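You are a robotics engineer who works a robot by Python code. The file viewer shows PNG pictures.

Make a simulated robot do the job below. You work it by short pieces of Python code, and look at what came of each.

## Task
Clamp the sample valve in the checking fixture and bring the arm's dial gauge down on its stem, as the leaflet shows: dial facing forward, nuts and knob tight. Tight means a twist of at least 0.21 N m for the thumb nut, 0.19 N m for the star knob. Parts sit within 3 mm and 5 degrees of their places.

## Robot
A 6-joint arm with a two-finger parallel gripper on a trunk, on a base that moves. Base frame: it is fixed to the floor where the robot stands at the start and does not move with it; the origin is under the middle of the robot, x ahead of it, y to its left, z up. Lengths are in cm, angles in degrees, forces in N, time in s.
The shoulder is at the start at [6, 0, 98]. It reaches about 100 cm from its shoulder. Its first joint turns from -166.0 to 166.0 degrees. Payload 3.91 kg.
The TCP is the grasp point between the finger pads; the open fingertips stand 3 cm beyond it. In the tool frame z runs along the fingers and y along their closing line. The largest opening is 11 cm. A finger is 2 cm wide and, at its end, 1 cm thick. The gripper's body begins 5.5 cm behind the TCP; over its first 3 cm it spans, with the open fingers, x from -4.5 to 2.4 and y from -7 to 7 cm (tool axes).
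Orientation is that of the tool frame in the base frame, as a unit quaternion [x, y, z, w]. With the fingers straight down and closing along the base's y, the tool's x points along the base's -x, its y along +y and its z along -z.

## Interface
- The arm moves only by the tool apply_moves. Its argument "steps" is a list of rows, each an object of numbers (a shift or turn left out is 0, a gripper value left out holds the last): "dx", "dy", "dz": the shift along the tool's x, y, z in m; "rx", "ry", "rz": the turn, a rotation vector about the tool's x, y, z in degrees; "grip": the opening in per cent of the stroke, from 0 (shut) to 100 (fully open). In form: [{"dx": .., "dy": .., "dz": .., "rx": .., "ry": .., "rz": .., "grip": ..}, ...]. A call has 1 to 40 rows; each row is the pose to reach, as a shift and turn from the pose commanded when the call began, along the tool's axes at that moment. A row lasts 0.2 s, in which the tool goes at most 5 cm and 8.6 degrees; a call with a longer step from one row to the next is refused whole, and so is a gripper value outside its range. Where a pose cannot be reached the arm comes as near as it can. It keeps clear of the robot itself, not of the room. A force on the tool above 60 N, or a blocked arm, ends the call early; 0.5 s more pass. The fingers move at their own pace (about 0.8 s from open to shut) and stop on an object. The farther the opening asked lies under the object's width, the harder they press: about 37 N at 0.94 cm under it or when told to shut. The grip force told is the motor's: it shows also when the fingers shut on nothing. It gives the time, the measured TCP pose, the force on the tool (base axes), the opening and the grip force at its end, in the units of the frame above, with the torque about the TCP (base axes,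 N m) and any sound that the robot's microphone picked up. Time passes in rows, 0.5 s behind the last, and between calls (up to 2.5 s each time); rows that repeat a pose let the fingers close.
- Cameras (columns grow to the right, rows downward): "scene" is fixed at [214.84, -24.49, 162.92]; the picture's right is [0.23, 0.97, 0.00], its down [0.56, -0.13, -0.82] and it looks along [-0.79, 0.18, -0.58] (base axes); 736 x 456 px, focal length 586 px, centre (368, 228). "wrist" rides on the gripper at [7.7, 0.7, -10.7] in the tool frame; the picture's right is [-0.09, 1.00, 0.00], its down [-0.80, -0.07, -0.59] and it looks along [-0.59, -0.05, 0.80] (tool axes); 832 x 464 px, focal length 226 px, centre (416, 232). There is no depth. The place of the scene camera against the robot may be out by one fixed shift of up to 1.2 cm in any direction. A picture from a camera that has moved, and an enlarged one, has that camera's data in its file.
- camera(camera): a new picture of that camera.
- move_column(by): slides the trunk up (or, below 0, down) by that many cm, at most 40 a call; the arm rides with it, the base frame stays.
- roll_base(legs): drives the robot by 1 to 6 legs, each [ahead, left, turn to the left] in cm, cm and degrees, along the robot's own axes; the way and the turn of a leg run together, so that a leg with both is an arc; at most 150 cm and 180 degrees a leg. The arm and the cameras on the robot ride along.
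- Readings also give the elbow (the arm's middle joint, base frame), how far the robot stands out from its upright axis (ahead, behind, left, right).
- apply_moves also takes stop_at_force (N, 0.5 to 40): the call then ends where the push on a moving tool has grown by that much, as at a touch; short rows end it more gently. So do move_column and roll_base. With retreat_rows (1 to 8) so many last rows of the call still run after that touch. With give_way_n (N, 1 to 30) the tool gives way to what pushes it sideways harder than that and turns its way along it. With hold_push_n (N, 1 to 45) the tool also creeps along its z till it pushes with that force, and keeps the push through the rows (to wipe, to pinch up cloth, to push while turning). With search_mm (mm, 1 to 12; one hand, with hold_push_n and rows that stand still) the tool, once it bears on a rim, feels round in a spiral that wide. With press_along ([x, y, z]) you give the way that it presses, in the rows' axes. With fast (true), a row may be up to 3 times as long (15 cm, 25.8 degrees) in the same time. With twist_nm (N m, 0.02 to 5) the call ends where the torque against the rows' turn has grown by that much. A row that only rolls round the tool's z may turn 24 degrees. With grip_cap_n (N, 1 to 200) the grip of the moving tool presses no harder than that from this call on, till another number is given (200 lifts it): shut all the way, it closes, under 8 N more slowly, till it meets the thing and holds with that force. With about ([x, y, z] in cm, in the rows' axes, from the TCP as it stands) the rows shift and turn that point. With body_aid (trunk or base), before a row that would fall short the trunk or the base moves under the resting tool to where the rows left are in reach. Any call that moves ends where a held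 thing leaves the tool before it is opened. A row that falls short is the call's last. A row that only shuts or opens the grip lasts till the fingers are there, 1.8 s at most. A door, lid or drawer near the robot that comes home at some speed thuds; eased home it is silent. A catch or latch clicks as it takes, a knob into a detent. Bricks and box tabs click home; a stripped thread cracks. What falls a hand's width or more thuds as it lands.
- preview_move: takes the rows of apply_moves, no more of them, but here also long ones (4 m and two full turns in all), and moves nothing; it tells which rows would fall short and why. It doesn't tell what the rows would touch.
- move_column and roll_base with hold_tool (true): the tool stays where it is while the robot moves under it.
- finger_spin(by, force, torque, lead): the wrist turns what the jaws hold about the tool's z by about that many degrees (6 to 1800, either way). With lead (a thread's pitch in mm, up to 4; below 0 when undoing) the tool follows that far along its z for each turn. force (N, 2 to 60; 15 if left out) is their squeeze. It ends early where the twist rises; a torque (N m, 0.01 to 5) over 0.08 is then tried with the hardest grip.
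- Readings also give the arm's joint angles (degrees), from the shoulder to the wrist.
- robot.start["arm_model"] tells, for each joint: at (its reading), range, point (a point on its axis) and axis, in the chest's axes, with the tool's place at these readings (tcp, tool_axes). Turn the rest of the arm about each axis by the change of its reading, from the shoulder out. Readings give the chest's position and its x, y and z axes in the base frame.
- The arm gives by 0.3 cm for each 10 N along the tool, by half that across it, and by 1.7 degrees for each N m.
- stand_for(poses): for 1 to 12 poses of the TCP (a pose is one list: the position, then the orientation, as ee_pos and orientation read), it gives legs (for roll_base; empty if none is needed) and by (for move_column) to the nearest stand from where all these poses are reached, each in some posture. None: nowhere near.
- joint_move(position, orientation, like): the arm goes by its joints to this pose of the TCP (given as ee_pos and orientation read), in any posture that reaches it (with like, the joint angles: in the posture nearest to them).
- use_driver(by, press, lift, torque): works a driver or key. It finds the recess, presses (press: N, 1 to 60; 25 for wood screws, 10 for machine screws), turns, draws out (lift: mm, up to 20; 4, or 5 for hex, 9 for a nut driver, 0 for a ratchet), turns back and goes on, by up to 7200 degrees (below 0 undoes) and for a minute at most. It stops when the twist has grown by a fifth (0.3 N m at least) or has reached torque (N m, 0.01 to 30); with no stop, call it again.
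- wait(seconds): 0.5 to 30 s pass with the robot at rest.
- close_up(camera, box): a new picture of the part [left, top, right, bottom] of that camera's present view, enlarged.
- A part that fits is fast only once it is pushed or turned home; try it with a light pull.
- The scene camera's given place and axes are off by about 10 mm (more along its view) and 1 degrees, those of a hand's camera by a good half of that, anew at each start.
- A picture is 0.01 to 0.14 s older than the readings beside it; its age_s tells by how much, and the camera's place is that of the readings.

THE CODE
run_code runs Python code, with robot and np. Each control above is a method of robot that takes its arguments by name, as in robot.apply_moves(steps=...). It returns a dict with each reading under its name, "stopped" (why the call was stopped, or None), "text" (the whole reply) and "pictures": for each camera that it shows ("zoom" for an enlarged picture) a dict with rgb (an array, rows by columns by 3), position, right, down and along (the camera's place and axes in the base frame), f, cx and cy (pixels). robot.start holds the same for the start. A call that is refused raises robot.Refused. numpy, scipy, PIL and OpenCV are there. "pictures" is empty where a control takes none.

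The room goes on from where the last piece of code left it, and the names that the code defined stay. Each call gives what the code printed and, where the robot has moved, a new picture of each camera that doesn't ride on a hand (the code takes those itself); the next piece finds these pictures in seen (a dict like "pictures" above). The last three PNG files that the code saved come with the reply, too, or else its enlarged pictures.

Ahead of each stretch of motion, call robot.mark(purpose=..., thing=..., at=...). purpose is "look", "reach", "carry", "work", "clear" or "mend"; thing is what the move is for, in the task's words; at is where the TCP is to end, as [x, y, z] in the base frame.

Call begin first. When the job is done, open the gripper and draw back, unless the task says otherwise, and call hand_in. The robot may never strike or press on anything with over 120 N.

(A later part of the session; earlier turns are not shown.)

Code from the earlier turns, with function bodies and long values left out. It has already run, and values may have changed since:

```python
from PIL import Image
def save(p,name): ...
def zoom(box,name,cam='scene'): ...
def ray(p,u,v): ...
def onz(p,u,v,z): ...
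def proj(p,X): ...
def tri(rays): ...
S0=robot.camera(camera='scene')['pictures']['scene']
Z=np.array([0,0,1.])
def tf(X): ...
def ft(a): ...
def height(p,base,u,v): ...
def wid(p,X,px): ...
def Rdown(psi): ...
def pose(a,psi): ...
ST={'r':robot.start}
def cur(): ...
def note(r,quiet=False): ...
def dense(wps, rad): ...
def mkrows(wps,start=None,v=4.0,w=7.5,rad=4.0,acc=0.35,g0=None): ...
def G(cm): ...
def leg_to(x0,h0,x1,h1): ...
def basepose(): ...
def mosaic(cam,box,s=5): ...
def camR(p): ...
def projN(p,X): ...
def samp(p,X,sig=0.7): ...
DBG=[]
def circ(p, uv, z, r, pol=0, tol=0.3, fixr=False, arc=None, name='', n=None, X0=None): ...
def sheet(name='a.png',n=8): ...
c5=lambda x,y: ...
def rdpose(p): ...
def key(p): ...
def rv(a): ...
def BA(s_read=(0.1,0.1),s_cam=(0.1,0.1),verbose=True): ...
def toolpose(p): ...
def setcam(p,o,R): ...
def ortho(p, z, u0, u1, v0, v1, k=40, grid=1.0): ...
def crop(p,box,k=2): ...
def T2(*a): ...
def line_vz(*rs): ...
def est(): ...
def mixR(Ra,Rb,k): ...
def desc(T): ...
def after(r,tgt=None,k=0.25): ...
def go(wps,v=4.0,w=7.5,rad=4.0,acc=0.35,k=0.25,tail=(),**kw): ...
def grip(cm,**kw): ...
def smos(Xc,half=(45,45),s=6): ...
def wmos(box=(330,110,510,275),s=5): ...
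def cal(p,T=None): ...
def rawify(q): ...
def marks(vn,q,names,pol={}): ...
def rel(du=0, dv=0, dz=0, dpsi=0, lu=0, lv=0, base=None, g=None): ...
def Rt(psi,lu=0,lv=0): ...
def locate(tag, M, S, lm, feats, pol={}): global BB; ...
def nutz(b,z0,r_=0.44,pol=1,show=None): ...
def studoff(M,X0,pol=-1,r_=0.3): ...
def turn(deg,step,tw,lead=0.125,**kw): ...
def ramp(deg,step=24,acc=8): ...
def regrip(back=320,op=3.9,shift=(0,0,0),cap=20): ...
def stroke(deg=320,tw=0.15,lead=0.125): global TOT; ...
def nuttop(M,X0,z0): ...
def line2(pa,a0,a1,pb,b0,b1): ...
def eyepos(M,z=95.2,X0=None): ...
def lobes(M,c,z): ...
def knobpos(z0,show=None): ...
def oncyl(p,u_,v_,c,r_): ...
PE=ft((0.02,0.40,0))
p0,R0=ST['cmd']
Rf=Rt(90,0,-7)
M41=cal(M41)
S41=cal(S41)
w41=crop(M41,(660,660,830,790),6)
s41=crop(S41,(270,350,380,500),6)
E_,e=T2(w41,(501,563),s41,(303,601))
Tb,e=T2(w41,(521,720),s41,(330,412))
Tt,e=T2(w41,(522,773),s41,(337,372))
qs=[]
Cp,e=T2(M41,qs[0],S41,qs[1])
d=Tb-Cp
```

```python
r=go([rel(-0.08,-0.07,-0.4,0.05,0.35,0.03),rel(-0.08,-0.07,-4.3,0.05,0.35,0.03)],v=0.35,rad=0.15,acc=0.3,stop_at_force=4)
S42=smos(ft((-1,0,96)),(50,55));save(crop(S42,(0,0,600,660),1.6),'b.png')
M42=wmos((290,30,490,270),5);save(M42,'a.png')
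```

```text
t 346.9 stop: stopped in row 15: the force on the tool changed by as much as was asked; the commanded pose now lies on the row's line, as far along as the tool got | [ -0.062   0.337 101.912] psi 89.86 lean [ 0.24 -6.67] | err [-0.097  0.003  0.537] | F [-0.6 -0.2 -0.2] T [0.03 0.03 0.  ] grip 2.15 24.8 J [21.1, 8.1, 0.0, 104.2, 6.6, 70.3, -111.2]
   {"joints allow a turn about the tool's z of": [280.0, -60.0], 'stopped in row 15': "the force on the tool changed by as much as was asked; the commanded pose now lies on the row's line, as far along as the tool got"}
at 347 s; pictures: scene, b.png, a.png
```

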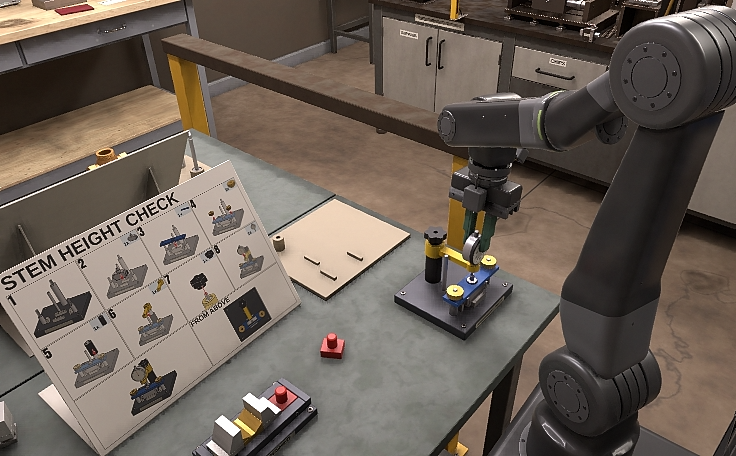

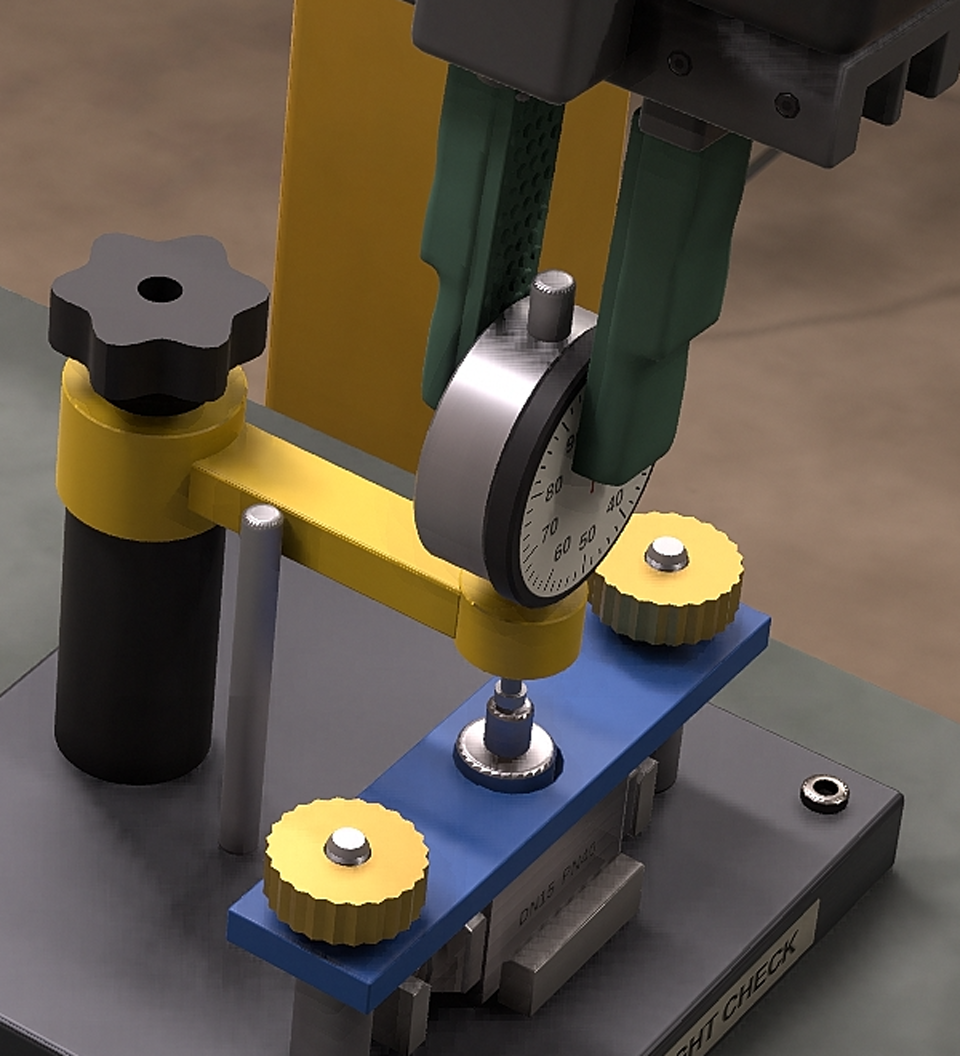

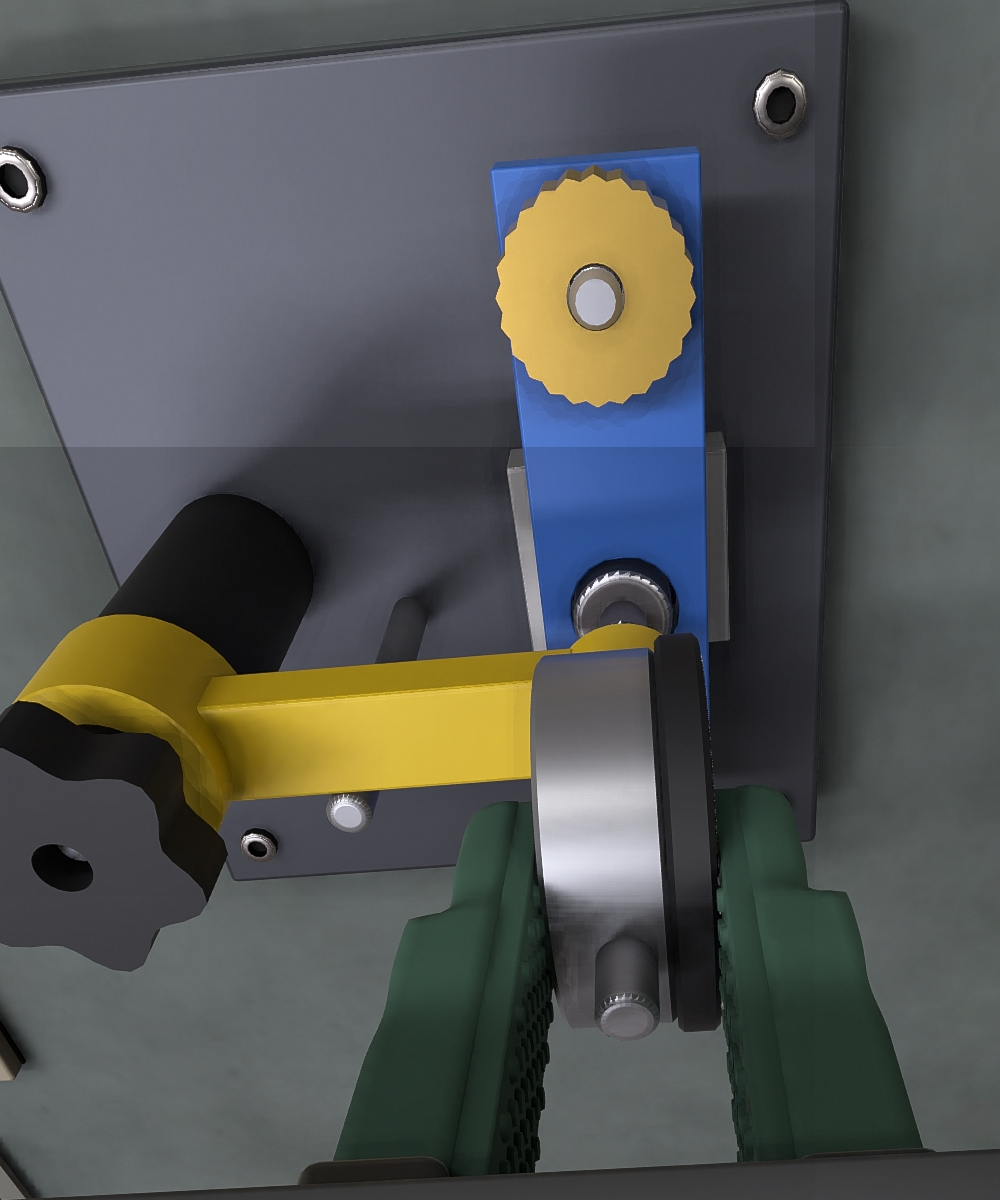

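```python
s42=crop(S42,(280,400,360,490),9);save(s42,'a.png')
qs=[]
for p,pl in((M42,0),(S42,-1)):
    q=proj(p,ft((-0.1,-0.05,102.2)))
    for tl in(0.6,0.25): q,c,rr=circ(p,q,102.2,0.26,pl,tol=tl,name='cap')
    qs.append(tuple(q))
Cp2,e=T2(M42,qs[0],S42,qs[1]);print('cap',Cp2,e,'tip bottom ~',Cp2[2]-9.79);sheet('c.png',4)
q=proj(S41,ft((-0.05,0.08,92.2)))
for tl in(0.6,0.25): q,c,rr=circ(S41,q,92.2,0.3,0,tol=tl,name='stem')
print('valve stem top',tf(height(S41,ft((-0.05,0.08,0)),*q)));DBG.clear()
```

```text
cap [ -0.105  -0.061 102.188] 0.045 tip bottom ~ 92.39828168469745
valve stem top [-0.04   0.086 92.182]
at 347 s; pictures: a.png, c.png
```

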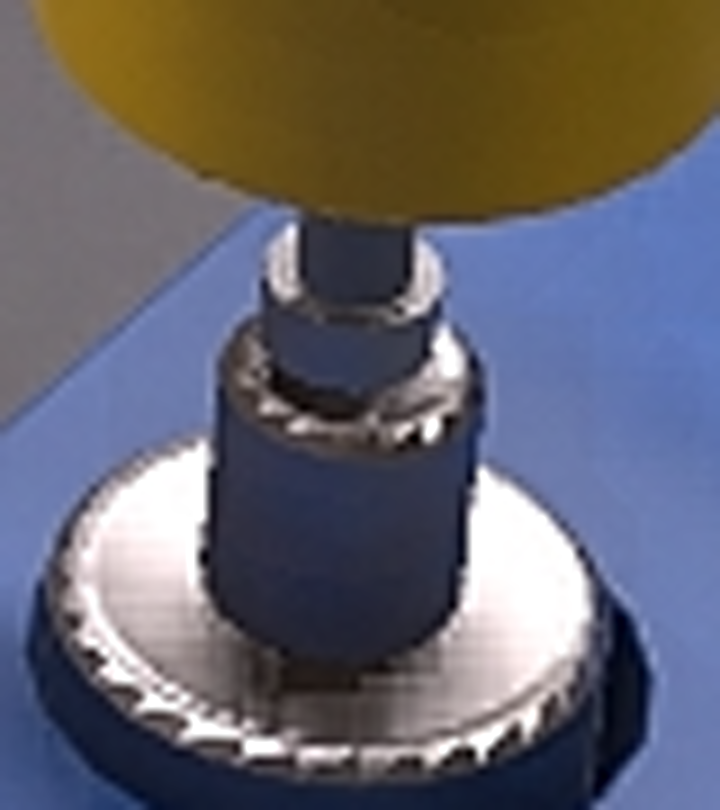

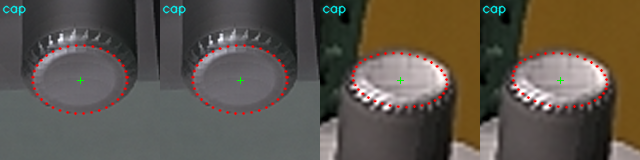

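```python
PF=ft((4,1,114))
robot.mark(purpose='clear',thing='dial gauge',at=[float(x) for x in PF])
grip(4.5,grip_cap_n=200);ST['cmd']=est()
p0,R0=ST['cmd']
go([(p0+Z*7,R0,None),(PF,Rt(90),G(8))],rad=[2],v=3,acc=0.25)
SZ=smos(ft((-3,0,95)),(62,68));save(crop(SZ,(0,0,744,816),1.3),'a.png')
MZ=wmos((290,60,520,275),5);save(MZ,'b.png')
```

```text
t 347.8 stop: None | [  0.138   0.313 101.909] psi 89.83 lean [ 0.63 -7.09] | err [ 0.2   -0.024 -0.003] | F [0.1 0.2 0.9] T [ 0.02 -0.02  0.  ] grip 4.44 0.1 J [21.3, 8.3, 0.0, 104.0, 6.9, 70.7, -111.4]
   {'mean force': [-0.38, 0.09, 0.15], "joints allow a turn about the tool's z of": [280.0, -60.0]}
t 350.3 stop: None | [  3.799   1.084 114.035] psi 89.81 lean [-0.15 -0.11] | err [-0.201  0.084  0.035] | F [-0.6  0.5  0.6] T [-0.01  0.02  0.  ] grip 7.94 0.0 J [20.3, -3.9, 0.0, 95.5, 0.2, 88.3, -108.0]
   {"joints allow a turn about the tool's z of": [280.0, -60.0]}
at 350 s; pictures: scene, a.png, b.png
```

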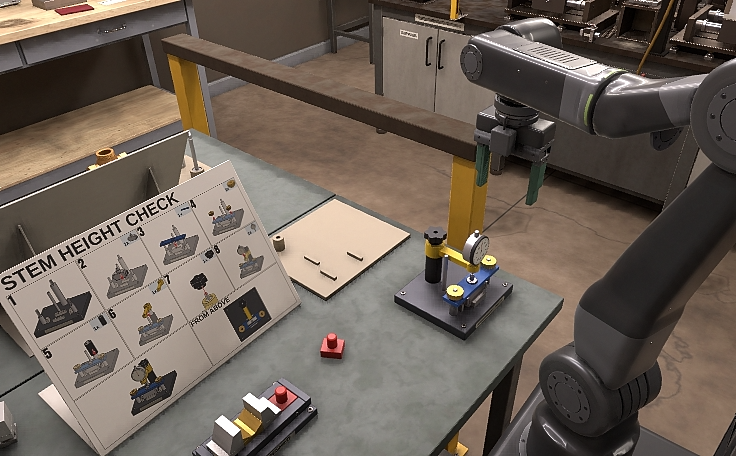

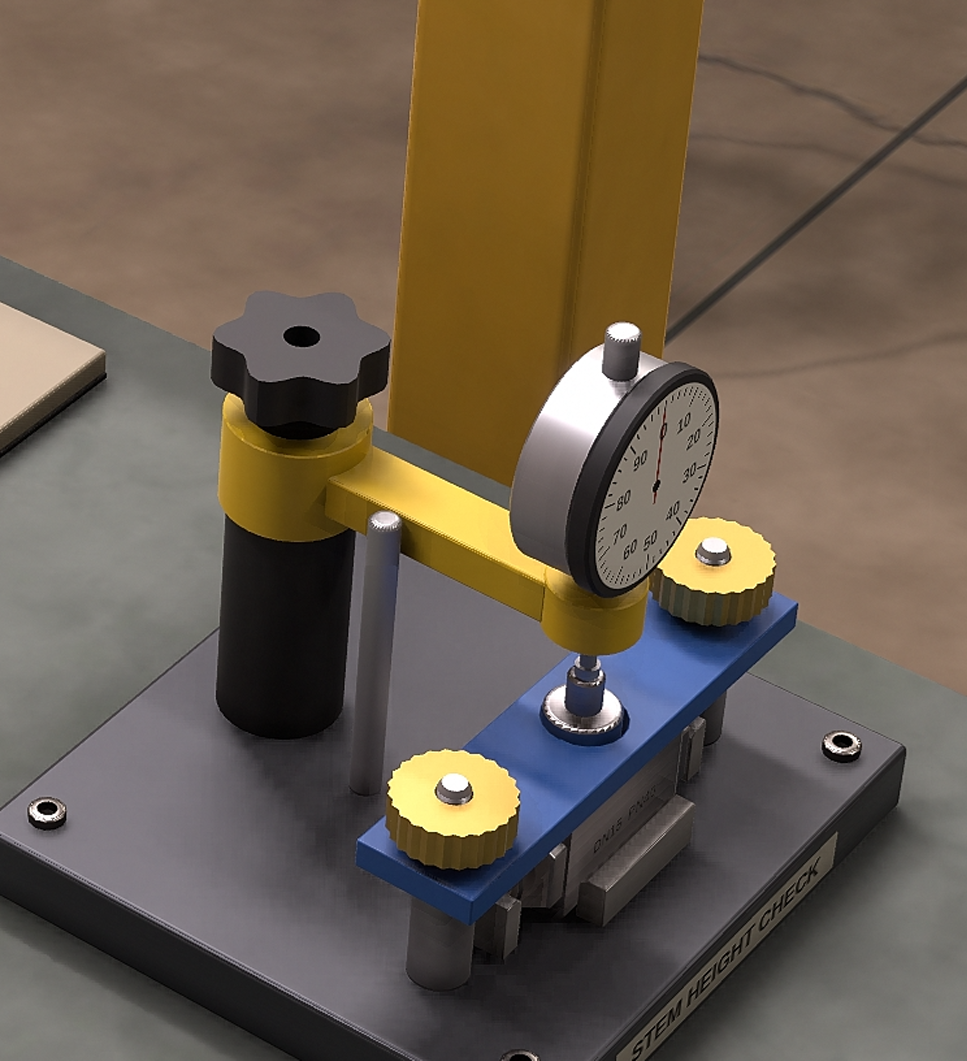

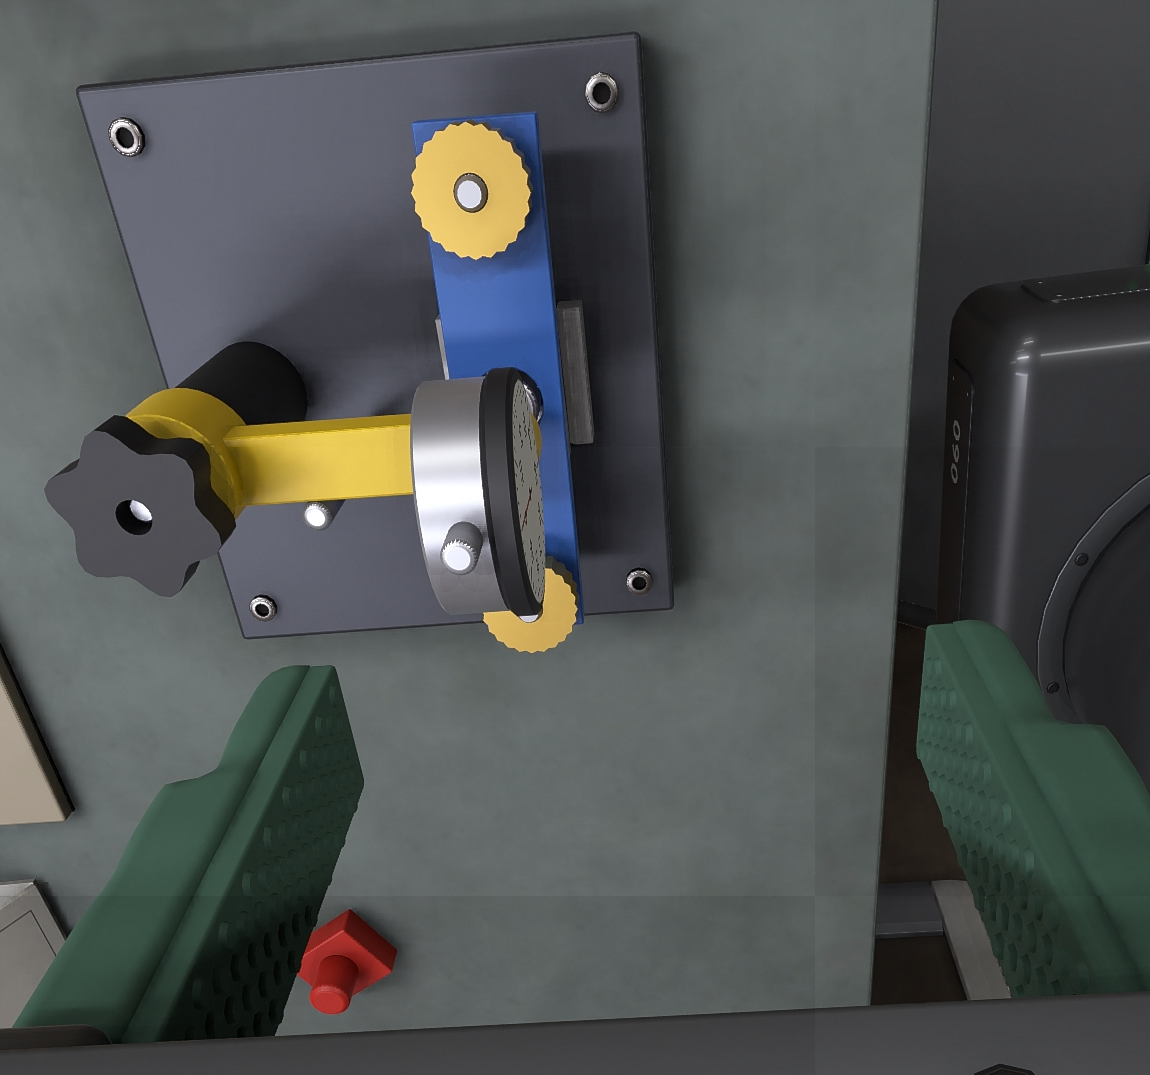

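```python
marks('MZ',MZ,['studR','sFR','sBR','sBL','sFL']);DBG.clear()
BB=BA((0.06,0.08),(0.06,0.08),verbose=False);MZ=cal(MZ);SZ=cal(SZ)
def both(X0,r_,pw,ps,name,n=None):
    qs=[]
    for p,pl in((MZ,pw),(SZ,ps)):
        c=X0
        for tl in((0.6,0.25) if r_<0.7 else (0.1,0.05)): q,c,rr=circ(p,None,None,r_,pl,tol=tl,name=name,X0=c,n=n)
        DBG.pop(-2);qs.append(tuple(q))
    X_,e=T2(MZ,qs[0],SZ,qs[1]);print(name,X_,e);return X_
cap=both(ft((0,-0.05,102.15)),0.28,-1,-1,'cap')
both(ft((-8.54,0,98.1)),0.44,1,1,'knob top')
both(ft((0,5.6,92.36)),0.437,1,1,'right nut top')
sheet('c.png',6)
sz=crop(SZ,(0,0,744,816),1.3)
print('dial centre',T2(sz,(656,486),MZ,(530,497)))
print('left nut top',tf(height(sz,BB['X']['studL'],453,791)))
print('bar corners',[tf(onz(MZ,*q_,90.87)) for q_ in[(413,123),(536,113),(583,623)]])
# dial heading from its back and front rims
cc=(cap[1],cap[2]-3.77)
b=[oncyl(MZ,*q_,cc,2.5) for q_ in[(412,420),(413,470),(420,540),(434,595)]];print('back rim',np.array(b))
b=np.array(b);A_=np.c_[np.ones(4),b[:,1]-cc[0],b[:,2]-cc[1]];k_=np.linalg.lstsq(A_,b[:,0],rcond=None)[0];print('yaw',-np.degrees(k_[1]),'pitch',np.degrees(k_[2]))
Image.fromarray(ortho(MZ,98.4,-11.5,4.5,-8,8,k=55)).save('a.png')
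Sn=robot.camera(camera='scene')['pictures']['scene']
Image.fromarray(np.vstack([S0['rgb'],np.clip(np.abs(Sn['rgb'].astype(int)-S0['rgb'])*3,0,255).astype(np.uint8)])).save('b.png')
```

```text
studR off [-0.017  0.099] r 0.298
sFR off [-0.014  0.104] r 0.252
sBR off [-0.007  0.106] r 0.250
sBL off [-0.017  0.113] r 0.241
sFL off [-0.028  0.114] r 0.247
cost 74.9741190030417 he [ 0.048 -0.076 -0.477  0.221  0.017 -0.825] +- [0.02  0.012 0.098 0.032 0.039 0.045] 
 scene [ 0.233  0.84  -1.442 -0.969  0.373 -0.364] fg [-0.042  0.069 -0.   ] fs [ 0. -0.]
cap [ -0.017  -0.001 102.13 ] 0.008
knob top [-8.512  0.015 98.129] 0.001
right nut top [-0.008  5.614 92.38 ] 0.004
dial centre (array([ 1.234, -0.087, 98.476]), 0.011)
left nut top [-0.024 -5.597 92.424]
bar corners [array([-1.433,  7.112, 90.87 ]), array([ 1.717,  7.081, 90.87 ]), array([ 1.482, -6.867, 90.87 ])]
back rim [[ -0.989   2.161  99.614]
 [ -0.986   1.346 100.466]
 [ -1.039  -0.066 100.859]
 [ -1.094  -1.612 100.272]]
yaw -1.908953711649643 pitch 1.2583949535152497
at 350 s; pictures: c.png, a.png, b.png
```

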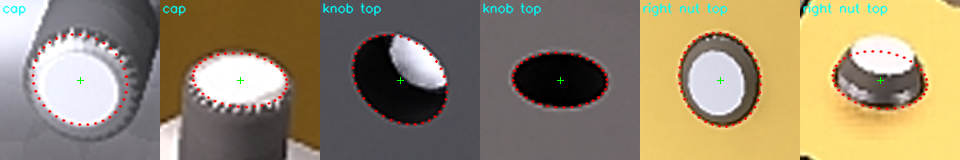

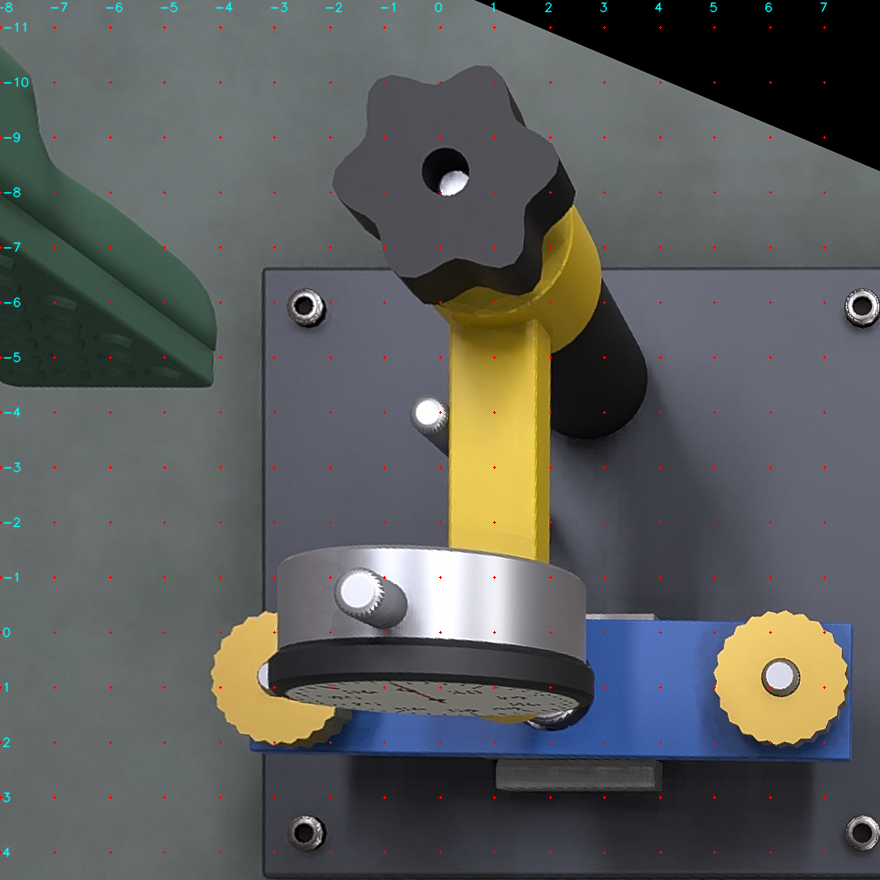

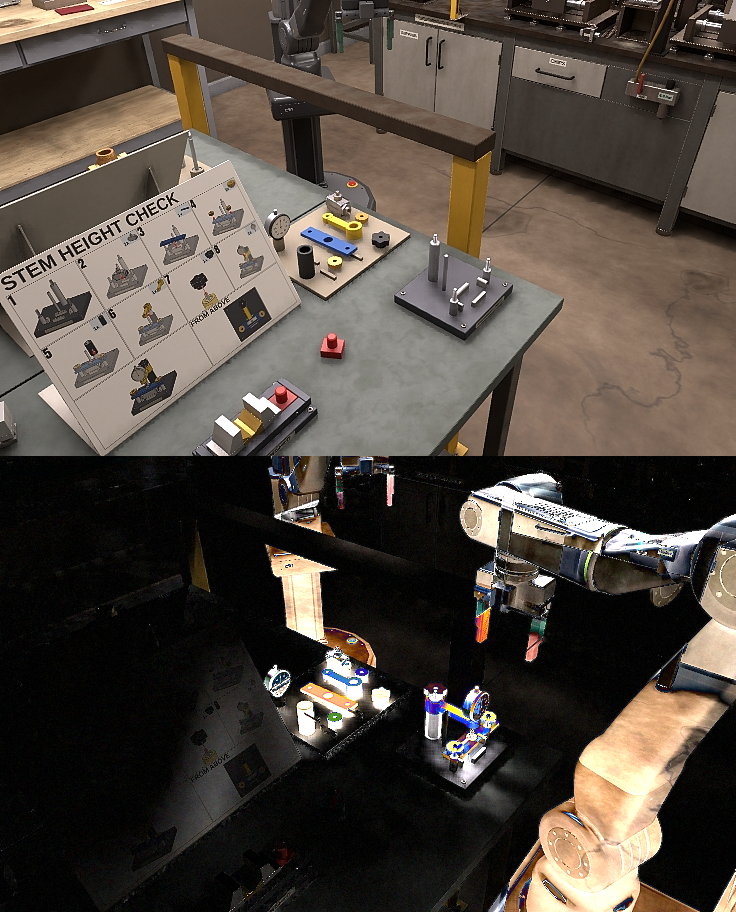

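```python
a0=mosaic('scene',[440,220,510,305],6)
r=robot.wait(seconds=4);note(r,quiet=True);print(r['contact_force'],r['grip_width'])
a1=mosaic('scene',[440,220,510,305],6)
d=np.clip(np.abs(a1['rgb'].astype(int)-a0['rgb'])*4,0,255).astype(np.uint8)
Image.fromarray(np.hstack([a0['rgb'],a1['rgb'],d])).save('a.png')
```

```text
[-0.5, 1.1, 0.7] 7.94
at 354 s; pictures: scene, a.png
```

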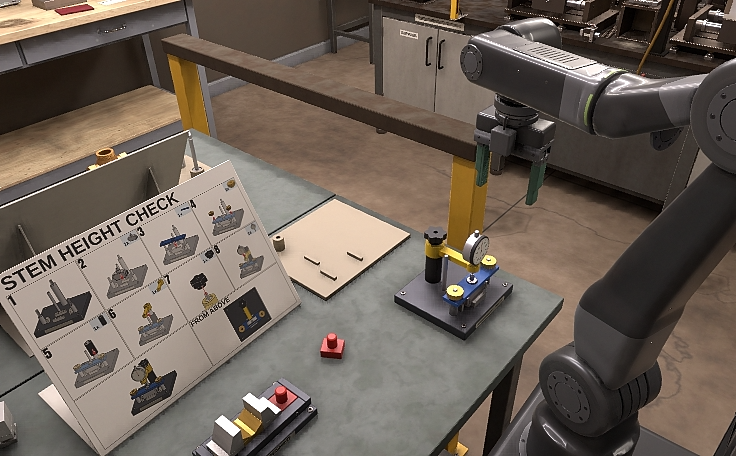

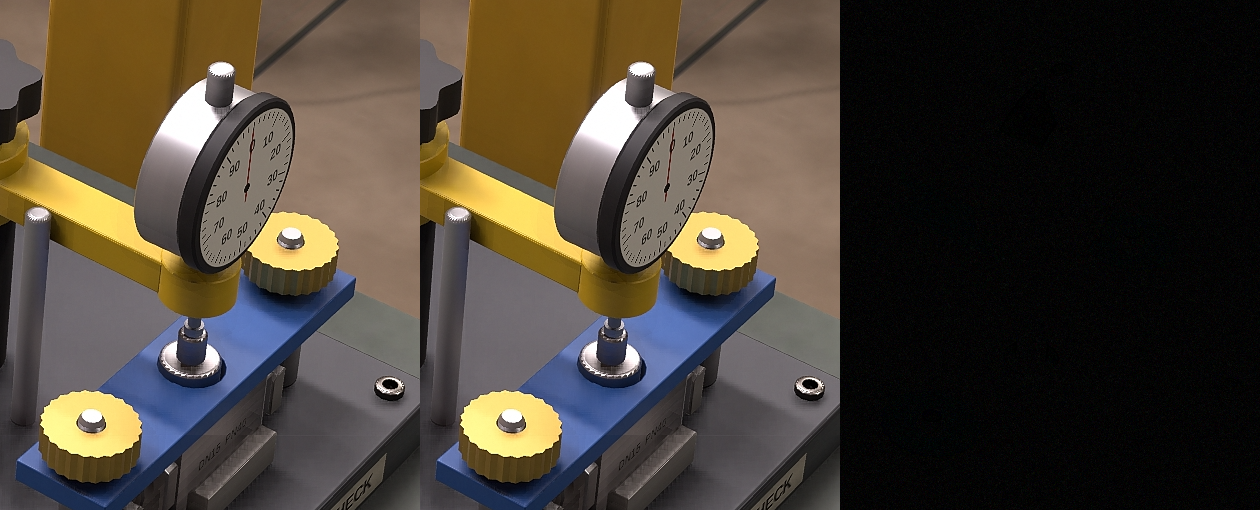

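Request:
hand_in()

```text
Handed in.
```

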